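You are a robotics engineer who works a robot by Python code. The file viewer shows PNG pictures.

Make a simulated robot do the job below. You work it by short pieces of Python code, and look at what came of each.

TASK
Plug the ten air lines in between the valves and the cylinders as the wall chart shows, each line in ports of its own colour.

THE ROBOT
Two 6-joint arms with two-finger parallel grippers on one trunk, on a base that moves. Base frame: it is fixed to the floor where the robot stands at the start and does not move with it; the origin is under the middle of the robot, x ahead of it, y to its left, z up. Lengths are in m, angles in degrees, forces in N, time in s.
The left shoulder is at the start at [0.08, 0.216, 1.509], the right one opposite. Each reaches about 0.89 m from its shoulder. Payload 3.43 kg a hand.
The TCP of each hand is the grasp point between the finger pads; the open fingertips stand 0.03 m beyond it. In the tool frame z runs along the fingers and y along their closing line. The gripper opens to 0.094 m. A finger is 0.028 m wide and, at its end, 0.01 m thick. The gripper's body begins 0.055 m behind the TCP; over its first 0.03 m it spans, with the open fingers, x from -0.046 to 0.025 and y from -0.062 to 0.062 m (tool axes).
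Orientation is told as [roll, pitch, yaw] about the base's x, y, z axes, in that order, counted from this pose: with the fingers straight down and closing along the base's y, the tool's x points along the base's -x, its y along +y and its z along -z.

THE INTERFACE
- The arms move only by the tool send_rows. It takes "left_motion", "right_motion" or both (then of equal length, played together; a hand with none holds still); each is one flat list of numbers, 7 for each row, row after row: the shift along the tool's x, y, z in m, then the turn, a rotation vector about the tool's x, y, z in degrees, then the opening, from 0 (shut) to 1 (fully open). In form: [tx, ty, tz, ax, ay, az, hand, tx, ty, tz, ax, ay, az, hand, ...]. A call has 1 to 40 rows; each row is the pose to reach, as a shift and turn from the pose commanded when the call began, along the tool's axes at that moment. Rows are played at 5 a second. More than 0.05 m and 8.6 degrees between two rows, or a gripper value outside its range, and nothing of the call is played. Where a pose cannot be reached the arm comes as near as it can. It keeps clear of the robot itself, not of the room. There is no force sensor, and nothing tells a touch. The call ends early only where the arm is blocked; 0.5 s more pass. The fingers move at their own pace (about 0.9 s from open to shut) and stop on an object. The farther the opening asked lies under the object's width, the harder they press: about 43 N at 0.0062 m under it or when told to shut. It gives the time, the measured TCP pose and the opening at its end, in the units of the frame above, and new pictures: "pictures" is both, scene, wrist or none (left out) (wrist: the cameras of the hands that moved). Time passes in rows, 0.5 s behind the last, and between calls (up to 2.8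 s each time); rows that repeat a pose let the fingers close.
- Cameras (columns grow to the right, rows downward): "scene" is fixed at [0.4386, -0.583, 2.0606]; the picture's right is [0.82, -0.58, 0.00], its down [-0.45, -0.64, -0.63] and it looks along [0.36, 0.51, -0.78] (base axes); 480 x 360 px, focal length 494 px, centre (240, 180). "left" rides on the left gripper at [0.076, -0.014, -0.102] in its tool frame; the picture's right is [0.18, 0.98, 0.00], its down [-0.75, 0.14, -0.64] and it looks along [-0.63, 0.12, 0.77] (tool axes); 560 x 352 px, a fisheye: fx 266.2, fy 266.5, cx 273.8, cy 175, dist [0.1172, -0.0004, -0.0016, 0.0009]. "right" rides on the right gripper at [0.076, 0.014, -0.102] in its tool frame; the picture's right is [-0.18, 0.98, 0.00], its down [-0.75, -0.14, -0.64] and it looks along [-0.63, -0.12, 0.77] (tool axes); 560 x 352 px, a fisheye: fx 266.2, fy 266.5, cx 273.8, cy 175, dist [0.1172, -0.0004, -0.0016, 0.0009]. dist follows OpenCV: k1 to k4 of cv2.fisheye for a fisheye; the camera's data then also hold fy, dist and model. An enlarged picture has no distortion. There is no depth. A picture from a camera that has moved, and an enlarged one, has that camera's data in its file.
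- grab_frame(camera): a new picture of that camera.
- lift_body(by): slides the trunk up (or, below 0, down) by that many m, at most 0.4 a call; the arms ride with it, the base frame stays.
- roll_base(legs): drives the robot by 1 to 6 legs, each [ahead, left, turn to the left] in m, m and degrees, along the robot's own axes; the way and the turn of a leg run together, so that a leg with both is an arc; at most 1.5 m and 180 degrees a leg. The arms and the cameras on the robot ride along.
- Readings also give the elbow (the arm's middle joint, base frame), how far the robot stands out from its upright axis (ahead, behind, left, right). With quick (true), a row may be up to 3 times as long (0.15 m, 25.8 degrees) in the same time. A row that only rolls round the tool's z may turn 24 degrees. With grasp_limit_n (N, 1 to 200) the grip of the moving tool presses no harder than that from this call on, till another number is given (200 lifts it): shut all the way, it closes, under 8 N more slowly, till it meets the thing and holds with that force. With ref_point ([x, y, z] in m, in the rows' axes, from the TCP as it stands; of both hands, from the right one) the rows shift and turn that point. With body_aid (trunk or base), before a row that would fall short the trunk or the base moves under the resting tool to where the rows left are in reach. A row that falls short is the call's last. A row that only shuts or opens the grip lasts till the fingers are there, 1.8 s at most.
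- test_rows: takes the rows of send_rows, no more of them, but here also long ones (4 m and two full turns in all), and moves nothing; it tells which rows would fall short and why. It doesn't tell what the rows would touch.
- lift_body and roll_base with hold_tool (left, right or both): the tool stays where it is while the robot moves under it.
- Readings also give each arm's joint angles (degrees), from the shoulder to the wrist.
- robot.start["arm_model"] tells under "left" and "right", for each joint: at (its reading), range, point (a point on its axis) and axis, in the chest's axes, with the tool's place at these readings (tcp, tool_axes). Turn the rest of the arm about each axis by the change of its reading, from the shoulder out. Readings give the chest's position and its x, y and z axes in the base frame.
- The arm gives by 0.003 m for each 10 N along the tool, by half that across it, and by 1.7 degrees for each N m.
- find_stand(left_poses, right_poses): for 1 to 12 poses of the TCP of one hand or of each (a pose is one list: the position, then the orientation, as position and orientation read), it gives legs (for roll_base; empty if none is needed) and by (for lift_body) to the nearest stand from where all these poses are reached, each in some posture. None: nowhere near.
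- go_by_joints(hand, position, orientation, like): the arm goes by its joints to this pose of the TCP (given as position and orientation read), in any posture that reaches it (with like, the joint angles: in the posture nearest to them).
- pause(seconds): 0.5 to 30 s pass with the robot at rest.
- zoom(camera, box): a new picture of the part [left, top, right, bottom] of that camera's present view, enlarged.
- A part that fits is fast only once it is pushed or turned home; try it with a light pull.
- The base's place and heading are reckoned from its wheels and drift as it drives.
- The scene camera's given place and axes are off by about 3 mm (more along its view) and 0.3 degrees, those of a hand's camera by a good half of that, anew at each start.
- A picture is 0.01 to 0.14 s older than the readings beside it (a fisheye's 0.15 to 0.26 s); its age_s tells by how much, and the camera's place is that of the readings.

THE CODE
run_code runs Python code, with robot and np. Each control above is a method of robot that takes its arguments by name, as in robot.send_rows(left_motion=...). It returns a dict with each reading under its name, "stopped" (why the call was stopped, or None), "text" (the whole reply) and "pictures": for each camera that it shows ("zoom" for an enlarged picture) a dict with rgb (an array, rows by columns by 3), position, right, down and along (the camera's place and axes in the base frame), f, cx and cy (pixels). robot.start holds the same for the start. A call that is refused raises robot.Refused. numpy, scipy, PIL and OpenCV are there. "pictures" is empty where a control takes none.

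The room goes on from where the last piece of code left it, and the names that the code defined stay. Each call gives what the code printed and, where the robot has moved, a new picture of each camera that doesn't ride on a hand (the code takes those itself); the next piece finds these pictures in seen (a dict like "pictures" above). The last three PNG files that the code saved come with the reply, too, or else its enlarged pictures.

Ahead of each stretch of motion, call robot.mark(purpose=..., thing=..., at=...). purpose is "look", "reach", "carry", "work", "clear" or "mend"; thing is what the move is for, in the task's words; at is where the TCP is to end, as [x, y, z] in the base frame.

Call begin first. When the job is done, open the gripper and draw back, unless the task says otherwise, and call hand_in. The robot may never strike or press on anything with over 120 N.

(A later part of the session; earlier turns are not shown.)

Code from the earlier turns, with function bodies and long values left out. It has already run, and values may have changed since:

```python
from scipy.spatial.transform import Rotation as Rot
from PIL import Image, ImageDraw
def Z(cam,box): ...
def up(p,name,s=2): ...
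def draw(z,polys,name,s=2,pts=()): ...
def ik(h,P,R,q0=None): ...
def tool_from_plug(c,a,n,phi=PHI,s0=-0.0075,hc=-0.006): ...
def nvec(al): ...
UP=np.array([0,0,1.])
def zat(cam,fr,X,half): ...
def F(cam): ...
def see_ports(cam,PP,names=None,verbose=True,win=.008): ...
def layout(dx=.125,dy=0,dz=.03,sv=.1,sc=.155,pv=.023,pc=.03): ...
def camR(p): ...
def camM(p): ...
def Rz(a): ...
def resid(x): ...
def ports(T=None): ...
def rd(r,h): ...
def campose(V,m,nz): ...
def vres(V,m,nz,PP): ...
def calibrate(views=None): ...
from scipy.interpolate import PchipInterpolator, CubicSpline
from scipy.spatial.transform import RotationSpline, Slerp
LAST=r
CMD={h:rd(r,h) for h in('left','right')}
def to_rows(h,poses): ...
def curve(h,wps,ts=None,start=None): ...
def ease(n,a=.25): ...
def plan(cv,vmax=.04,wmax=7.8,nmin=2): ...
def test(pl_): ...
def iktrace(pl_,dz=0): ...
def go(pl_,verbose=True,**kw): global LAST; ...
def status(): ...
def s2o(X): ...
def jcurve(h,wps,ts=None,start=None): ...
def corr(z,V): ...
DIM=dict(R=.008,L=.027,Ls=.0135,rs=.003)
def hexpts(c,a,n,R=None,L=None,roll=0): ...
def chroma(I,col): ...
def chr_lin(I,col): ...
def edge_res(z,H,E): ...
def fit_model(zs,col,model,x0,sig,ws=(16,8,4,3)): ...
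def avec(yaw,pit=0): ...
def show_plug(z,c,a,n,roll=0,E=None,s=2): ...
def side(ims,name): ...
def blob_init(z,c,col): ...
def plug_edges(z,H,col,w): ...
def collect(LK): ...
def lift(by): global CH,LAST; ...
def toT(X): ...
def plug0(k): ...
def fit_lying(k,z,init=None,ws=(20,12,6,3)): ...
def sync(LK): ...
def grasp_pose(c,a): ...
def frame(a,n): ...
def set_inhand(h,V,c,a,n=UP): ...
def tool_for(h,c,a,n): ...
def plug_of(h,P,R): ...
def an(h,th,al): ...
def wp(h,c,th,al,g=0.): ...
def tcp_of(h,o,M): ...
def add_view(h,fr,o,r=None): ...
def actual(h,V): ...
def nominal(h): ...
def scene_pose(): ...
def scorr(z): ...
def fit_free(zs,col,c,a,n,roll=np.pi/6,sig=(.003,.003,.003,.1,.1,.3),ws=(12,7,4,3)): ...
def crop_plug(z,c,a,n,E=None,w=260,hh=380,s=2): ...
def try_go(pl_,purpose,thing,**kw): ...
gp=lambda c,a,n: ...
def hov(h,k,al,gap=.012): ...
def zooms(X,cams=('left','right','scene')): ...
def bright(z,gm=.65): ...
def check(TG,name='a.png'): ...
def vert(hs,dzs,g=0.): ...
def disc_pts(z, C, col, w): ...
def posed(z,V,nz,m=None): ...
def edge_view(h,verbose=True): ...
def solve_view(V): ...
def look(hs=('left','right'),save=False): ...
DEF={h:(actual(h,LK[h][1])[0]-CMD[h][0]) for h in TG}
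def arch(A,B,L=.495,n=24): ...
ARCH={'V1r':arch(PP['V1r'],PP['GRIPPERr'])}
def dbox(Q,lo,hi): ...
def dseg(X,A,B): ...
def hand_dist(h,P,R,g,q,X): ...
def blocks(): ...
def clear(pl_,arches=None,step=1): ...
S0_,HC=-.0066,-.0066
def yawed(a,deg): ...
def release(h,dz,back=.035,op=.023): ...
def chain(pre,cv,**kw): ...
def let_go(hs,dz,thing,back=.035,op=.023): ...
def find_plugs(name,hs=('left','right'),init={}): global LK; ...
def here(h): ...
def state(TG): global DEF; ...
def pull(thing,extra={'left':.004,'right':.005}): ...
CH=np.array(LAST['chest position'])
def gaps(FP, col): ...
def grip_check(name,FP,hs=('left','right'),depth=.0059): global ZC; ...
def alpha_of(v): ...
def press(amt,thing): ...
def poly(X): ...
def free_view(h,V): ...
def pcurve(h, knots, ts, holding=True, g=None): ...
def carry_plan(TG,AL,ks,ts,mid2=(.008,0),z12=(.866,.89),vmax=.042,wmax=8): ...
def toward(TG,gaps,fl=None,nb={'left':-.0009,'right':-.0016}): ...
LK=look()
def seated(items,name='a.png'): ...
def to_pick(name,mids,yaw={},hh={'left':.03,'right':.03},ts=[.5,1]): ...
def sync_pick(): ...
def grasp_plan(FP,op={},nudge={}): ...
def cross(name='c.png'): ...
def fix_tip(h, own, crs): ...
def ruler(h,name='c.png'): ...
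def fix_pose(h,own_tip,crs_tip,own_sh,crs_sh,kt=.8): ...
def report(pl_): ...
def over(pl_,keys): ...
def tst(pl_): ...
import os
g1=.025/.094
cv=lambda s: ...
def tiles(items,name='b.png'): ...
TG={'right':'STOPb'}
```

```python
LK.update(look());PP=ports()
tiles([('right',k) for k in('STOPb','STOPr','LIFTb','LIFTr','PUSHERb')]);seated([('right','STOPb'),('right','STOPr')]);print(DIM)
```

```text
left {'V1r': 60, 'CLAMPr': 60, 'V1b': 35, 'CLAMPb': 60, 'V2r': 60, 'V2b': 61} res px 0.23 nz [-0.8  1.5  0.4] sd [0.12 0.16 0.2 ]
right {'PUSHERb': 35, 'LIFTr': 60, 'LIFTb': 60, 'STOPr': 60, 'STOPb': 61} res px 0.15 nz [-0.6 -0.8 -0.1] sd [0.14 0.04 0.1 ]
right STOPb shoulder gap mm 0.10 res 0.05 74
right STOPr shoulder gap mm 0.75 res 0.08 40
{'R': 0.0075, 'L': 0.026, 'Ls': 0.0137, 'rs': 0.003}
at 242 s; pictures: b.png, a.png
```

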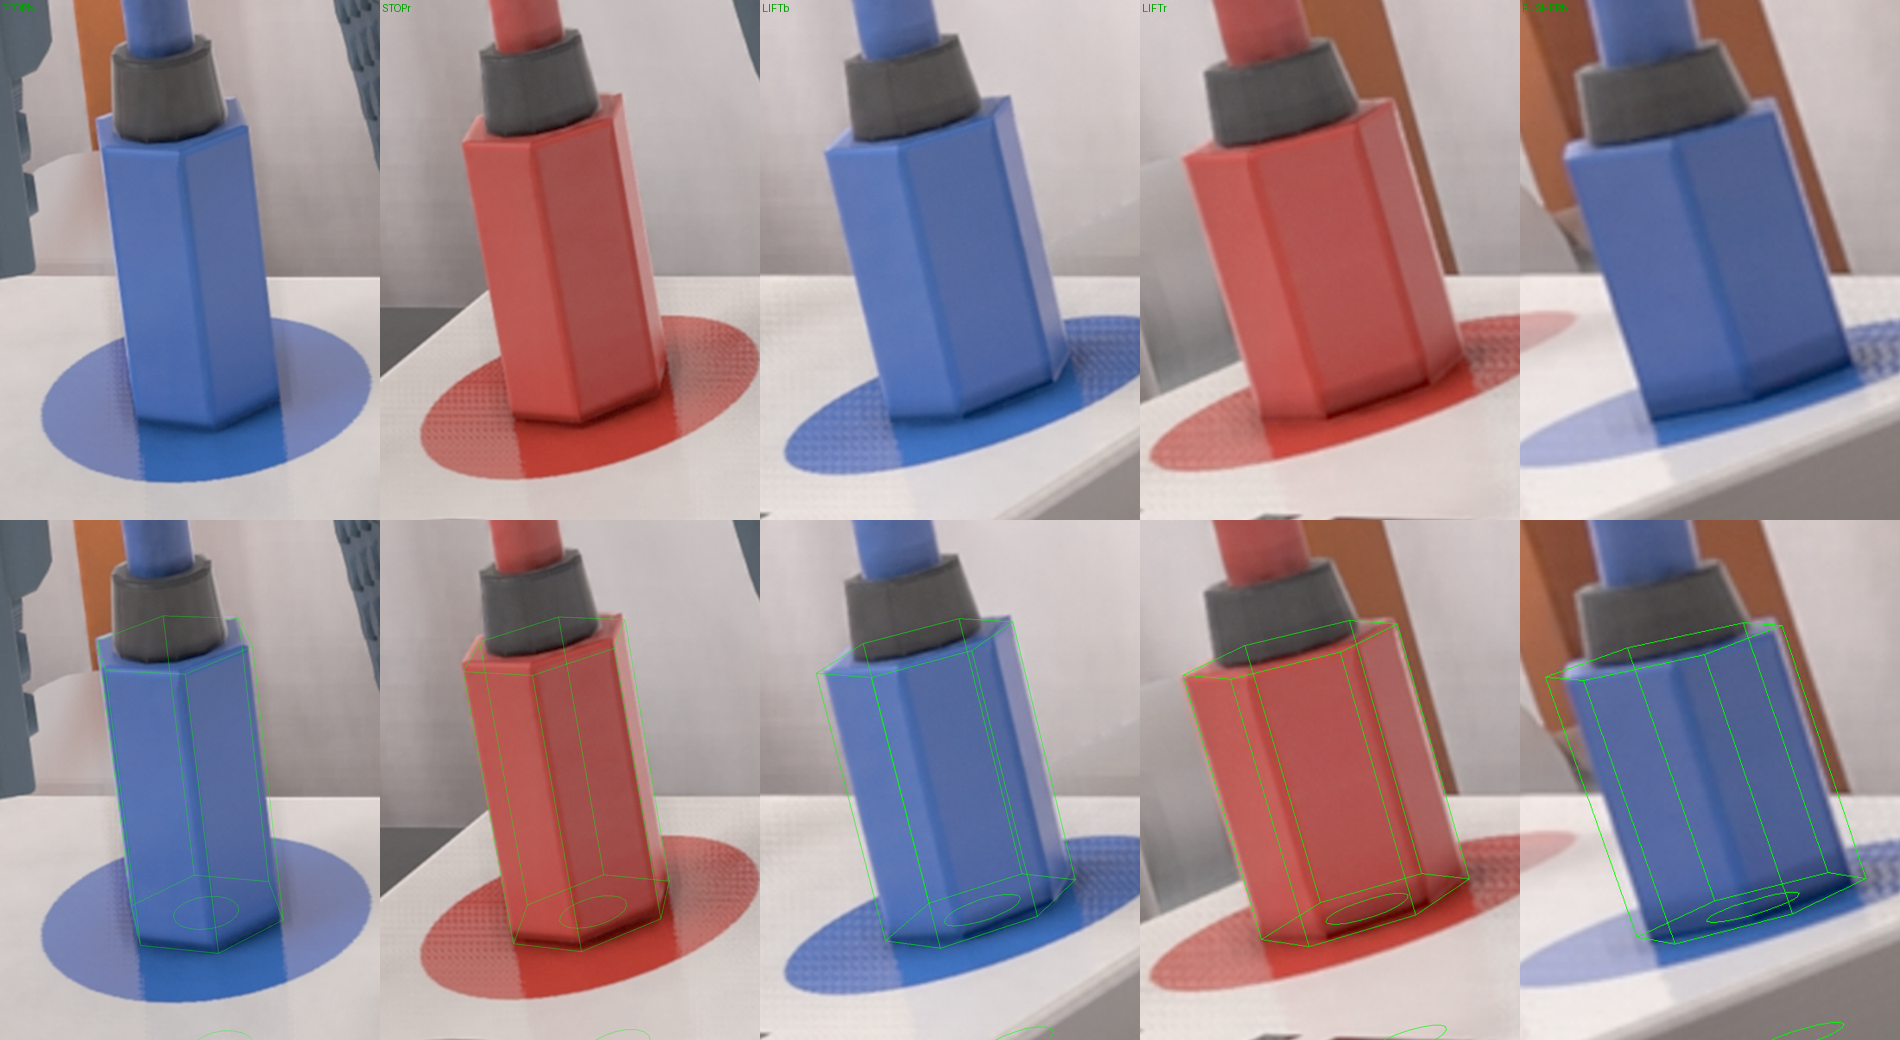

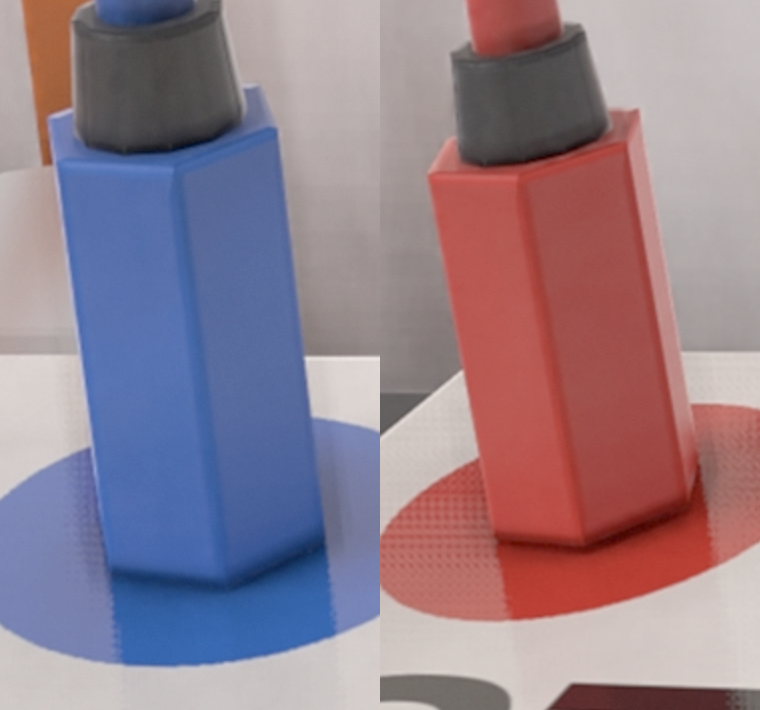

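```python
def seat_pose(k,al,gap=.0005): return tool_from_plug(PP[k]+UP*(.0123+gap)-nvec(al)*.0035,*an('right',90,al),s0=-.0075,hc=HC)
def step_to(h,k,al,out=.0,stop=.03,g=g1,vmax=.03):
    # from the present drawn-back pose to 'stop' behind the plug at k
    Pg,Rg=seat_pose(k,al);P0_,R0_=CMD[h];Pe=Pg-Rg[:,2]*stop;sl=Slerp([0,1],Rot.from_matrix([R0_,Rg]))
    return plan({h:lambda s:(P0_+(Pe-P0_)*s+nvec(al)*out*4*s*(1-s),sl(s).as_matrix(),g)},vmax=vmax,nmin=4)
sync({'right':LK['right']})
pl_=step_to('right','STOPr',-22,out=.008);Pg,Rg=seat_pose('STOPr',-22)
full={'right':pl_['right']+[(Pg-Rg[:,2]*d,Rg,g1) for d in(.02,.01,0)]};clear(full)
for k in('V4b','V4r','V5b'):
    q=LAST['right_joint angles'];o=[]
    for P,R,g in full['right']:
        q,e,m=ik('right',P-CH,R,q);d,w=hand_dist('right',P,R,g,q,ARCH[k]);o.append('%.0f%s'%(d*1e3,w[:2]))
    print(k,o)
z=scorr(Z('scene',[290,150,430,290]));draw(z,[ARCH['V4b'],ARCH['V4r'],ARCH['V5b']],'c.png',s=2);up(LK['right'][0],'b.png')
```

```text
right limit [55, 55, 57, 57, 59, 59, 55] 
  lines  13fi 8fi 18fi 15fi 13fi 12fi 12fi  
  blocks 28fi 27fi 25fi 25fi 17fi 9fi 2fi 
V4b ['13fi', '8fi', '22fi', '27bu', '23bu', '19bo', '13bo']
V4r ['41fi', '30fi', '18fi', '15fi', '13fi', '12fi', '12fi']
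V5b ['100bo', '82bo', '63bo', '54bo', '53bo', '53bo', '53bo']
at 242 s; pictures: c.png, b.png
```

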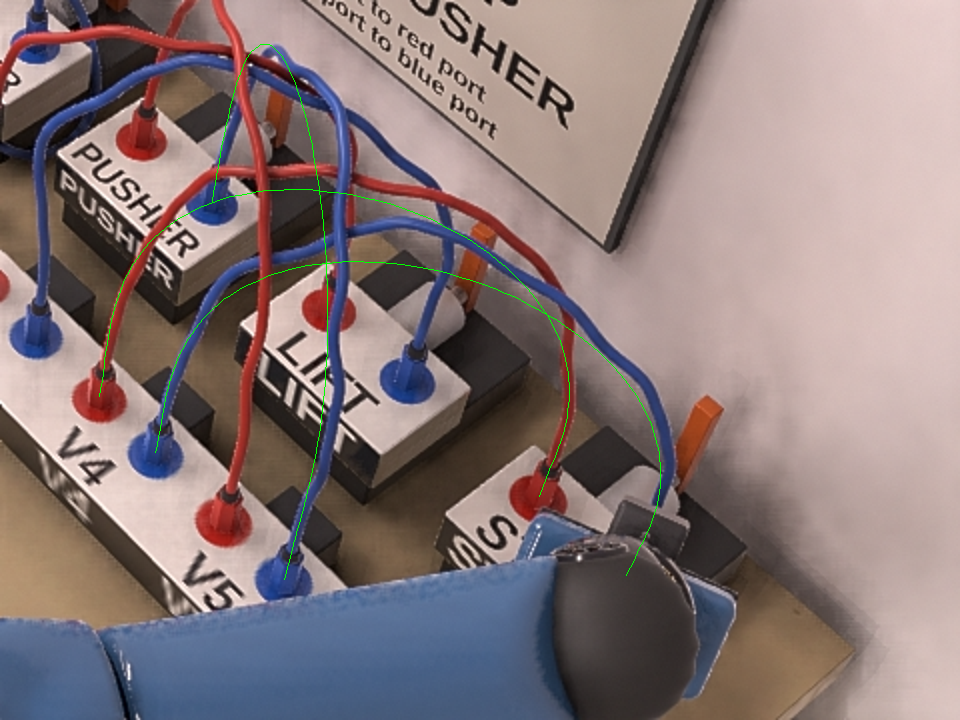

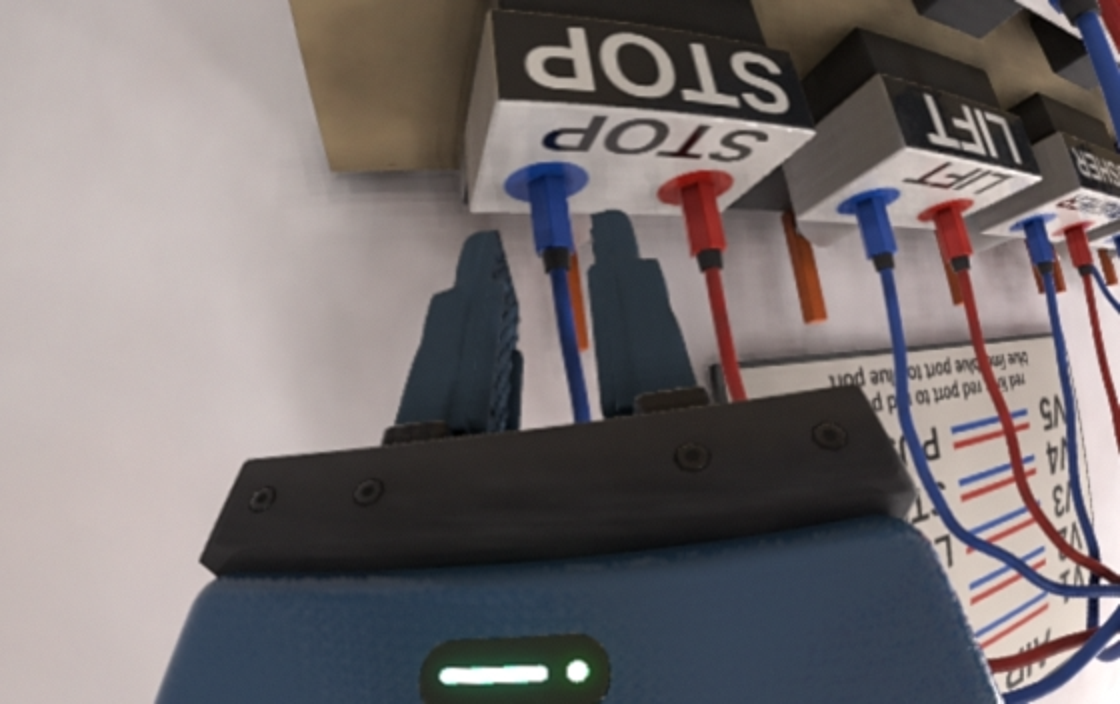

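```python
def regrip(h,k,al,out=.02,g=g1):
    Pg,Rg=seat_pose(k,al);P0_,R0_=CMD[h];Pe=Pg-Rg[:,2]*.03;n_=nvec(al)
    mid=(P0_+Pe)/2+n_*out;K=np.array([P0_,P0_+(mid-P0_)*.4+n_*out*.35,mid,Pe+n_*.003,Pg-Rg[:,2]*.015,Pg]);t=np.r_[0,np.cumsum(np.linalg.norm(np.diff(K,axis=0),axis=1))];t/=t[-1]
    f=PchipInterpolator(t,K);sl=Slerp([0,1],Rot.from_matrix([R0_,Rg]))
    p=plan({h:lambda s:(f(s),sl(min(1,s/t[3])).as_matrix(),g)},vmax=.022,nmin=6);p[h].append((Pg,Rg,0.));return p
pl_=regrip('right','STOPr',-22);clear(pl_)
_=try_go(pl_,'mend','red air line in STOP, plug about 0.5 mm proud')
```

```text
right limit [54, 54, 55, 56, 59, 57, 55, 55] 
  lines  19fi 22fi 18fi 21fi 13fi 12fi 12fi 7fi  
  blocks 28fi 28fi 26fi 25fi 19fi 6fi 2fi 2fi 
left [0.8422 0.3734 1.033 ] err mm [-1.5 -0.9 -2.1] deg [ 0.36 -0.41  0.01] open 0.092 [28.5, -11.6, 0.0, 121.8, 16.8, -90.9, -40.3]
right [ 1.1028 -0.2272  0.9401] err mm [-0.9  1.1 -0.1] deg [ 0.08 -0.18 -0.1 ] open 0.0135 [14.0, 22.8, 0.0, 57.4, 31.3, -51.4, -52.6]
chest [0.4367, 0.05, 1.5076] t 244.4
at 244 s; pictures: scene
```

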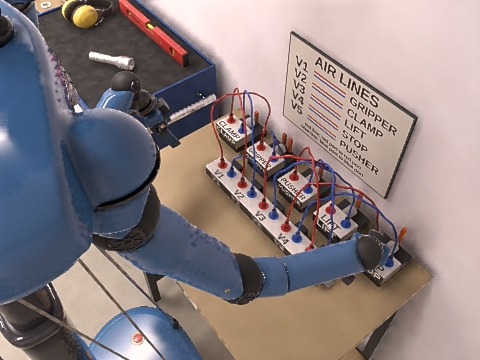

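```python
TG={'right':'STOPr'};LK.update(look(('right',)))
set_inhand('right',LK['right'][1],PP['STOPr']+UP*.0135,-UP,nvec(-22));state(TG);os.rename('a.png','b.png')
```

```text
right {'PUSHERr': 26, 'LIFTr': 60, 'LIFTb': 46, 'STOPb': 58} res px 0.16 nz [ 0.3  0.5 -0.1] sd [0.08 0.04 0.05]
right in hand [-1.7  0.4 27.4] axis [ 0.6437 -0.0005  0.7653]
right {'PUSHERr': 25, 'LIFTr': 60, 'LIFTb': 44, 'STOPb': 59} res px 0.15 nz [ 0.3  0.5 -0.1] sd [0.08 0.04 0.05]
right STOPr tip-port mm [  0.   -0.  -13.2]  n 0.00 b -0.00 tilt [-0. -0.]
give mm {'right': array([ 0.5, -0.2, -0.1])}
at 244 s; pictures: b.png
```

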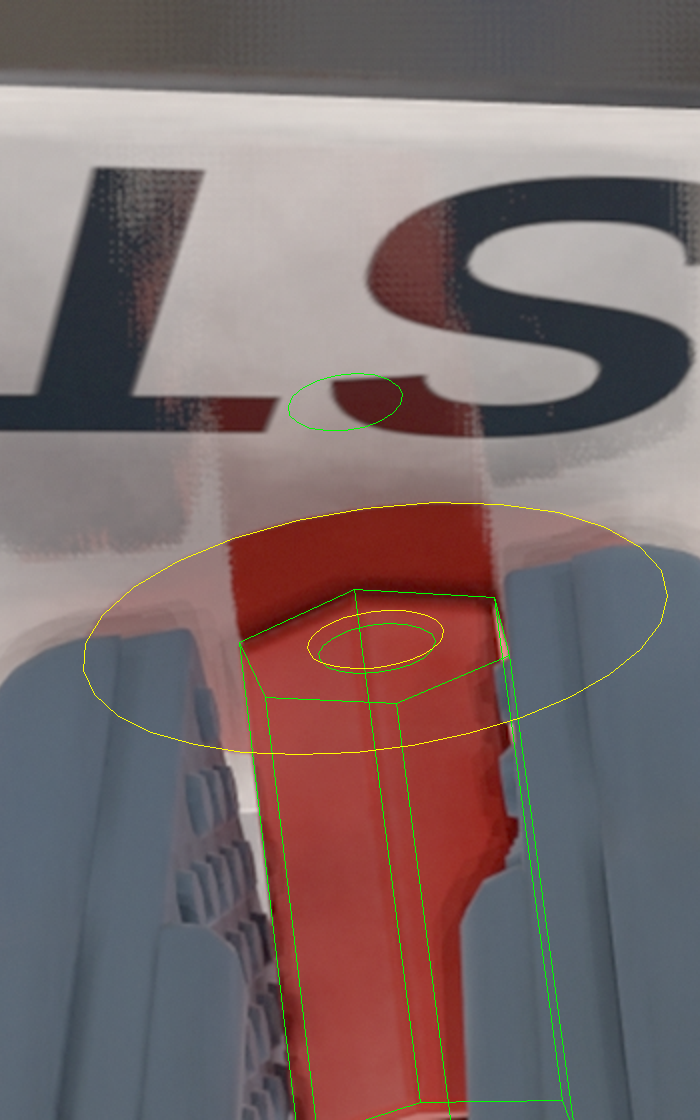

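```python
_=press({'right':.0122},'red air line into STOP')
```

```text
left [0.8392 0.3753 1.0357] err mm [-4.5  1.   0.6] deg [ 0.22 -0.58 -0.03] open 0.092 [28.5, -11.7, 0.0, 121.7, 16.8, -90.9, -40.4]
right [ 1.1028 -0.2283  0.94  ] err mm [-1.2  0.1 12. ] deg [ 0.37 -1.15 -0.03] open 0.0135 [14.3, 23.4, 0.0, 55.4, 33.0, -50.0, -54.5]
chest [0.4318, 0.0518, 1.5071] t 245.7
at 246 s; pictures: scene
```

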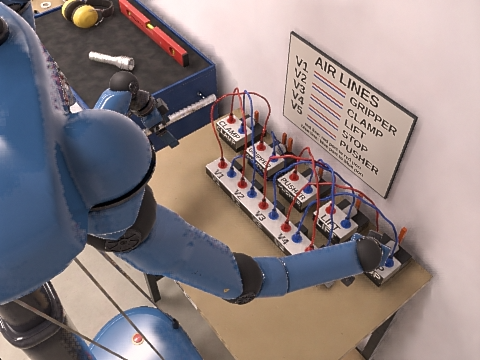

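```python
state(TG);side([Image.open('b.png'),Image.open('a.png')],'a.png')
```

```text
right {'PUSHERr': 25, 'LIFTr': 60, 'LIFTb': 42, 'STOPb': 47} res px 0.12 nz [ 0.3 -0.4  0.1] sd [0.08 0.04 0.04]
right STOPr tip-port mm [ -0.01   0.06 -13.54]  n -0.02 b 0.06 tilt [0.8 0.3]
give mm {'right': array([-0.5, -0.2, 11.4])}
at 246 s; pictures: a.png
```

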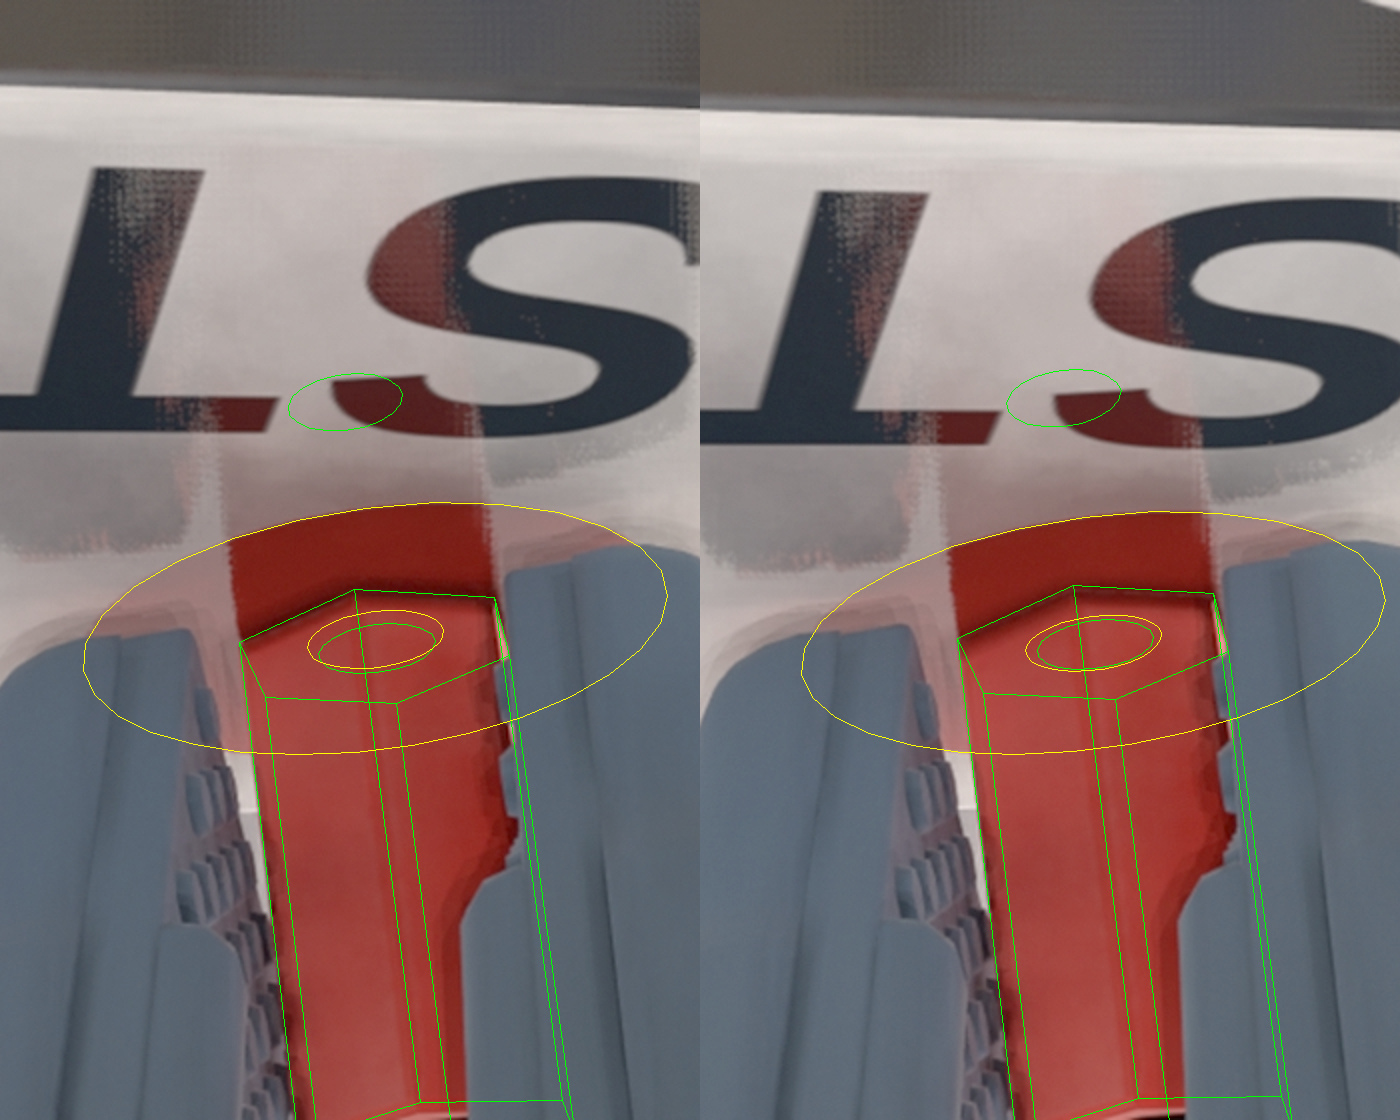

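```python
_=pull('red air line in STOP',extra={'right':.005})
```

```text
left [0.844  0.3742 1.0346] err mm [ 0.3 -0.1 -0.5] deg [ 0.3  -0.29 -0.03] open 0.092 [28.5, -11.6, 0.0, 121.9, 16.8, -91.1, -40.3]
right [ 1.104  -0.2277  0.939 ] err mm [-0.   0.7 -5.4] deg [0.11 0.49 0.16] open 0.0135 [14.0, 22.9, 0.0, 57.8, 30.8, -52.4, -52.0]
chest [0.4398, 0.0492, 1.5057] t 246.7
at 247 s; pictures: scene
```

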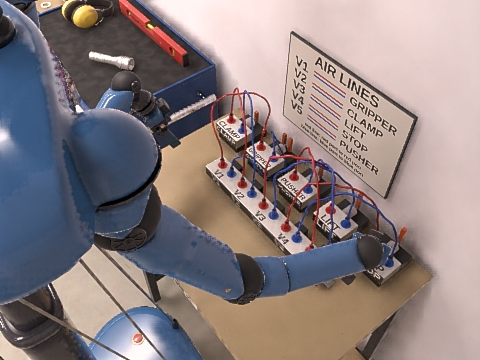

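```python
state(TG);side([Image.open('b.png'),Image.open('a.png')],'a.png')
```

```text
right {'PUSHERr': 30, 'PUSHERb': 12, 'LIFTr': 60, 'LIFTb': 47, 'STOPb': 58} res px 0.17 nz [ 1.1 -0.2 -0.1] sd [0.07 0.03 0.04]
right STOPr tip-port mm [ -0.02  -0.01 -13.42]  n 0.02 b -0.00 tilt [-0.4 -0. ]
give mm {'right': array([ 0.6, -0.1, -4.5])}
at 247 s; pictures: a.png
```

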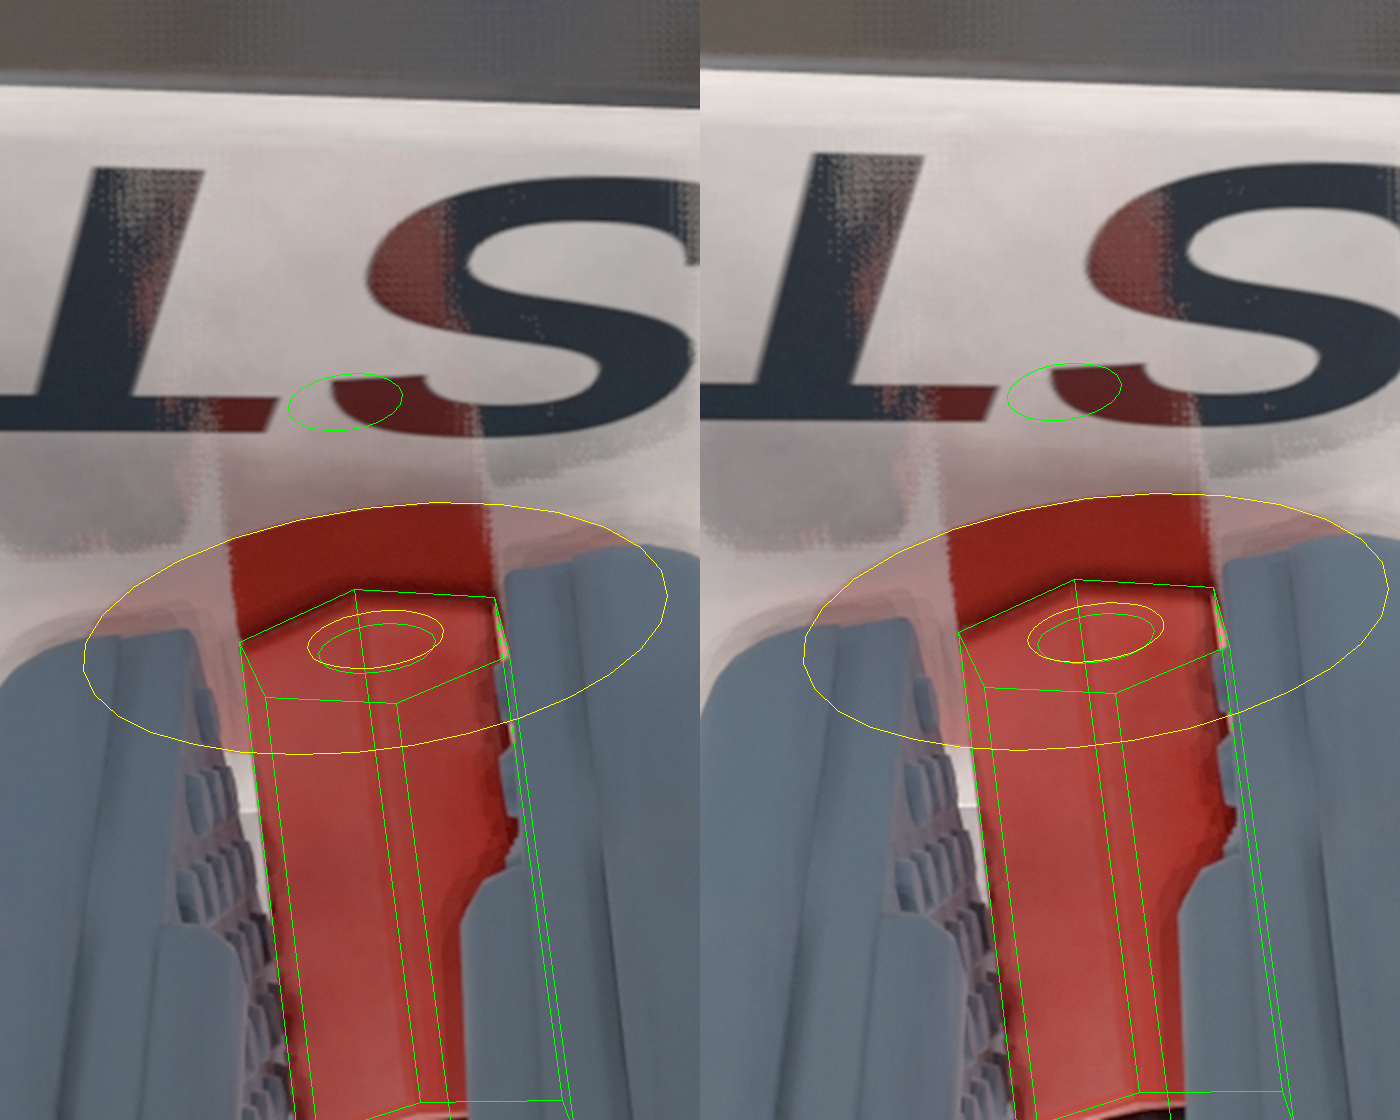

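```python
_=let_go(TG,{h:DEF[h][2] for h in TG},'red air line in STOP',op=.025)
```

```text
at 248 s; pictures: scene
```

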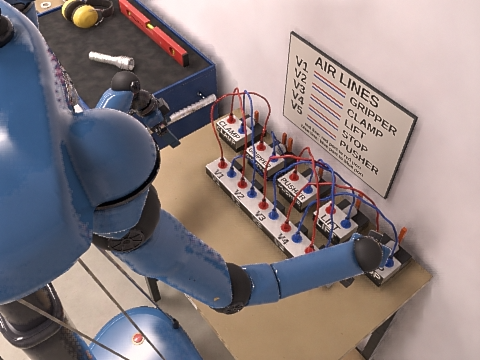

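```python
LK.update(look(('right',)));PP=ports()
tiles([('right',k) for k in('STOPb','STOPr','LIFTb','LIFTr','PUSHERb')]);seated([('right','STOPb'),('right','STOPr'),('right','LIFTb'),('right','LIFTr')])
h='right';sync({h:LK[h]})
f0=pcurve(h,[((1.02,-.275,.975),90,-22),((.93,-.22,.965),90,-20),((.87,-.10,.96),90,-10)],[.3,.62,1],holding=False)
cv=lambda s:(*f0(s)[:2],float(g1+(1-g1)*np.clip((s-.65)/.35,0,1)))
pl_=plan({h:cv},vmax=.042);print(len(pl_[h]));clear(pl_);print(tst(pl_))
```

```text
right {'PUSHERr': 26, 'PUSHERb': 36, 'LIFTr': 59, 'LIFTb': 61, 'STOPr': 61, 'STOPb': 59} res px 0.21 nz [ 0.3 -1.2 -0. ] sd [0.1  0.03 0.07]
right STOPb shoulder gap mm -0.05 res 0.06 53
right STOPr shoulder gap mm 3.21 res 0.06 78
right LIFTb shoulder gap mm 0.28 res 0.12 59
right LIFTr shoulder gap mm 0.60 res 0.08 37
12
right limit [55, 52, 48, 44, 43, 44, 41, 37, 34, 32, 31, 31] 
  lines  19fi 26fi . . . . . . . . . .  
  blocks . . . . . . . . . . . . 
every row is in reach
at 248 s; pictures: scene, b.png, a.png
```

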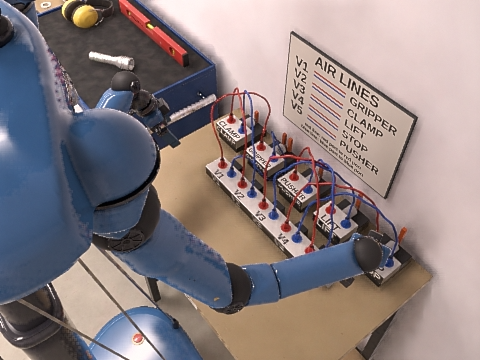

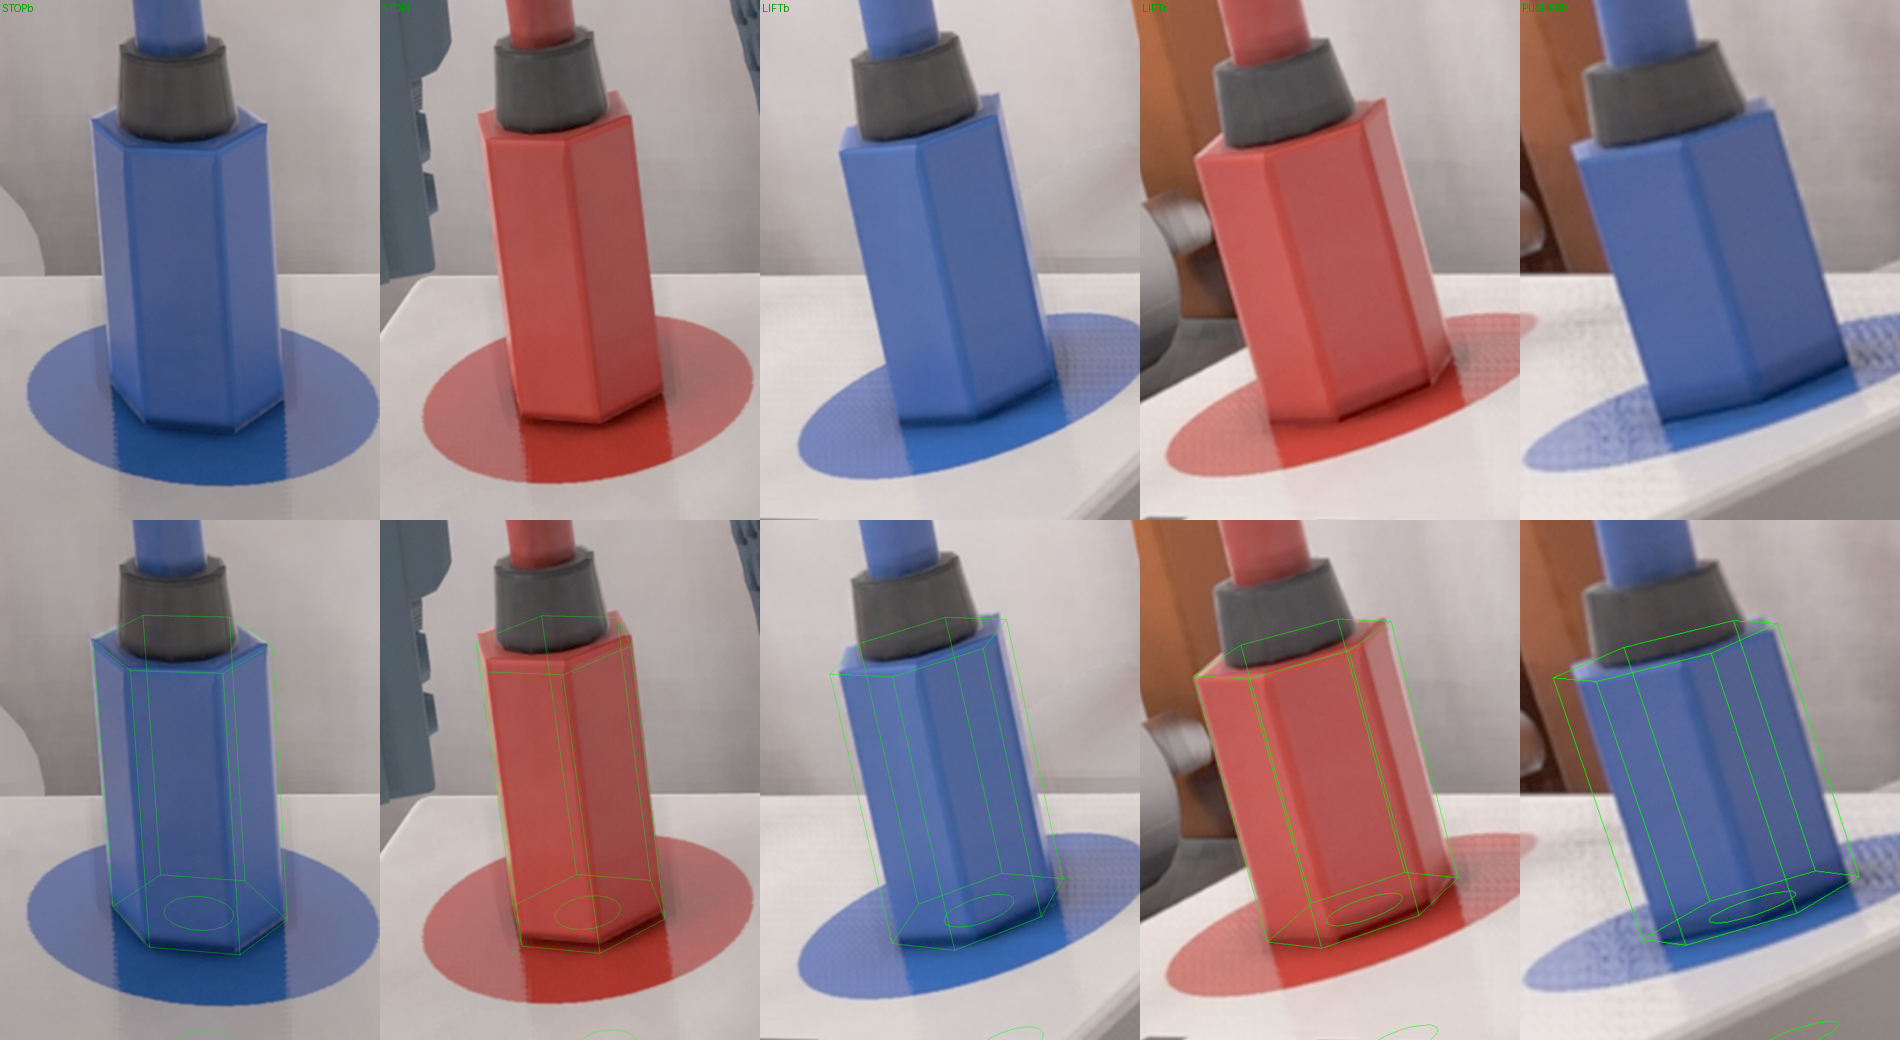

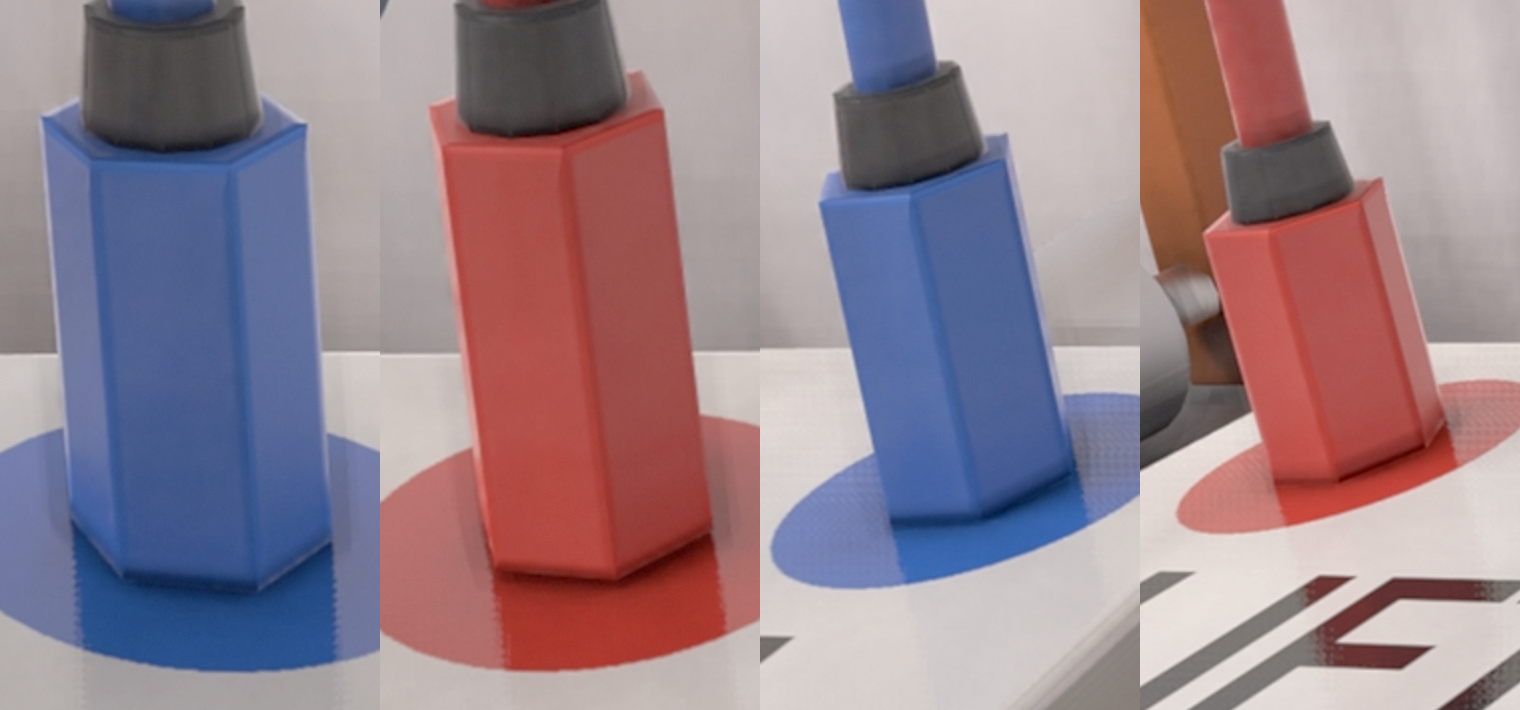

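```python
VIEWS={}
def keep(h):
    fr,V=LK[h]
    for k in PP:
        z0=zat(h,fr,PP[k]+UP*.013,46)
        if z0 is not None: VIEWS.setdefault(k,[]).append(corr(z0,V))
keep('right')
_=try_go(pl_,'clear','air lines, all plugged in')
```

```text
left [0.8429 0.3744 1.0338] err mm [-0.8  0.1 -1.3] deg [ 0.27 -0.38 -0.03] open 0.092 [28.5, -11.6, 0.0, 121.8, 16.8, -91.0, -40.3]
right [ 0.8453 -0.103   0.9788] err mm [-2.5  2.2 -1.1] deg [-0.01 -0.31  0.04] open 0.0938 [-9.5, -24.4, 0.0, 116.5, 2.9, -52.1, -4.6]
chest [0.4375, 0.0502, 1.5068] t 251.2
at 251 s; pictures: scene, 2201_zoom.png, 2202_zoom.png, 2203_zoom.png
```

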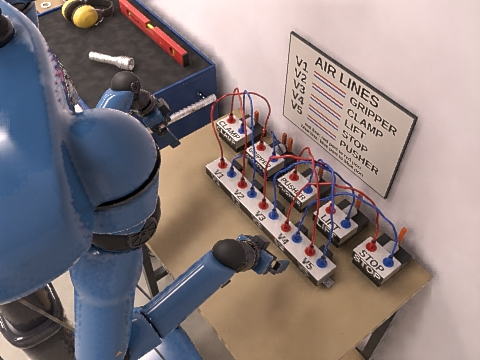

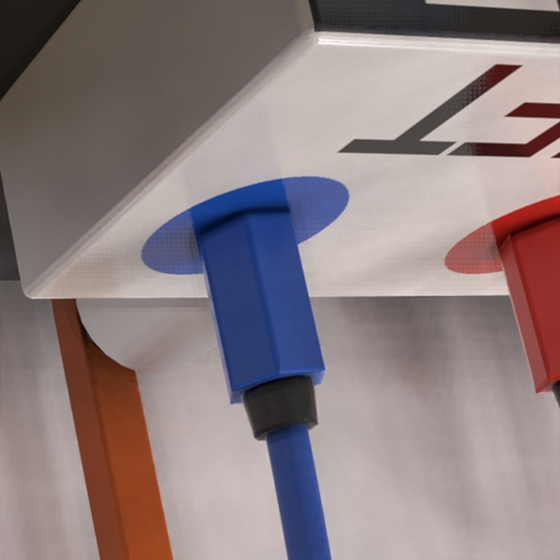

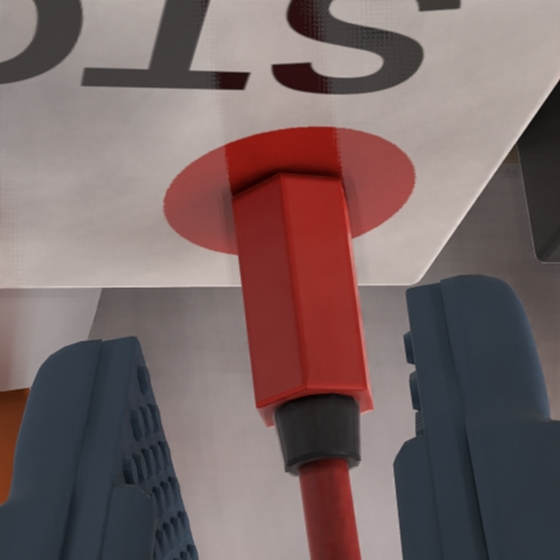

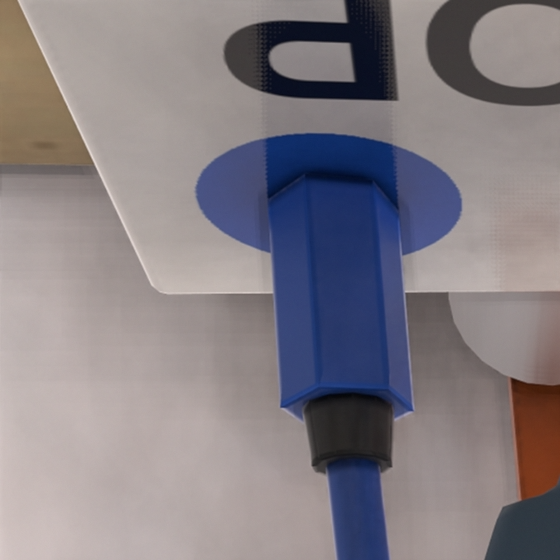

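```python
LK.update(look());PP=ports();keep('right');keep('left')
tiles([('right',k) for k in('V5b','V5r','V4b','V4r','V3b')],'a.png')
tiles([('right',k) for k in('V3r','V2b','V2r','V1b','STOPr')],'b.png')
tiles([('left',k) for k in('V1r','V2r','CLAMPr','GRIPPERr','STOPr')],'c.png')
```

```text
left {'V1r': 60, 'CLAMPr': 60, 'V1b': 33, 'CLAMPb': 60, 'V2r': 60, 'V2b': 61} res px 0.25 nz [-0.4  1.2  0.3] sd [0.13 0.16 0.2 ]
right {'V2r': 58, 'V2b': 44, 'V3r': 60, 'V3b': 51, 'V4r': 60, 'LIFTr': 48, 'V4b': 61, 'LIFTb': 47, 'V5r': 59, 'V5b': 59} res px 0.2 nz [ 0.2 -1.3  0.3] sd [0.08 0.11 0.08]
at 251 s; pictures: a.png, b.png, c.png
```

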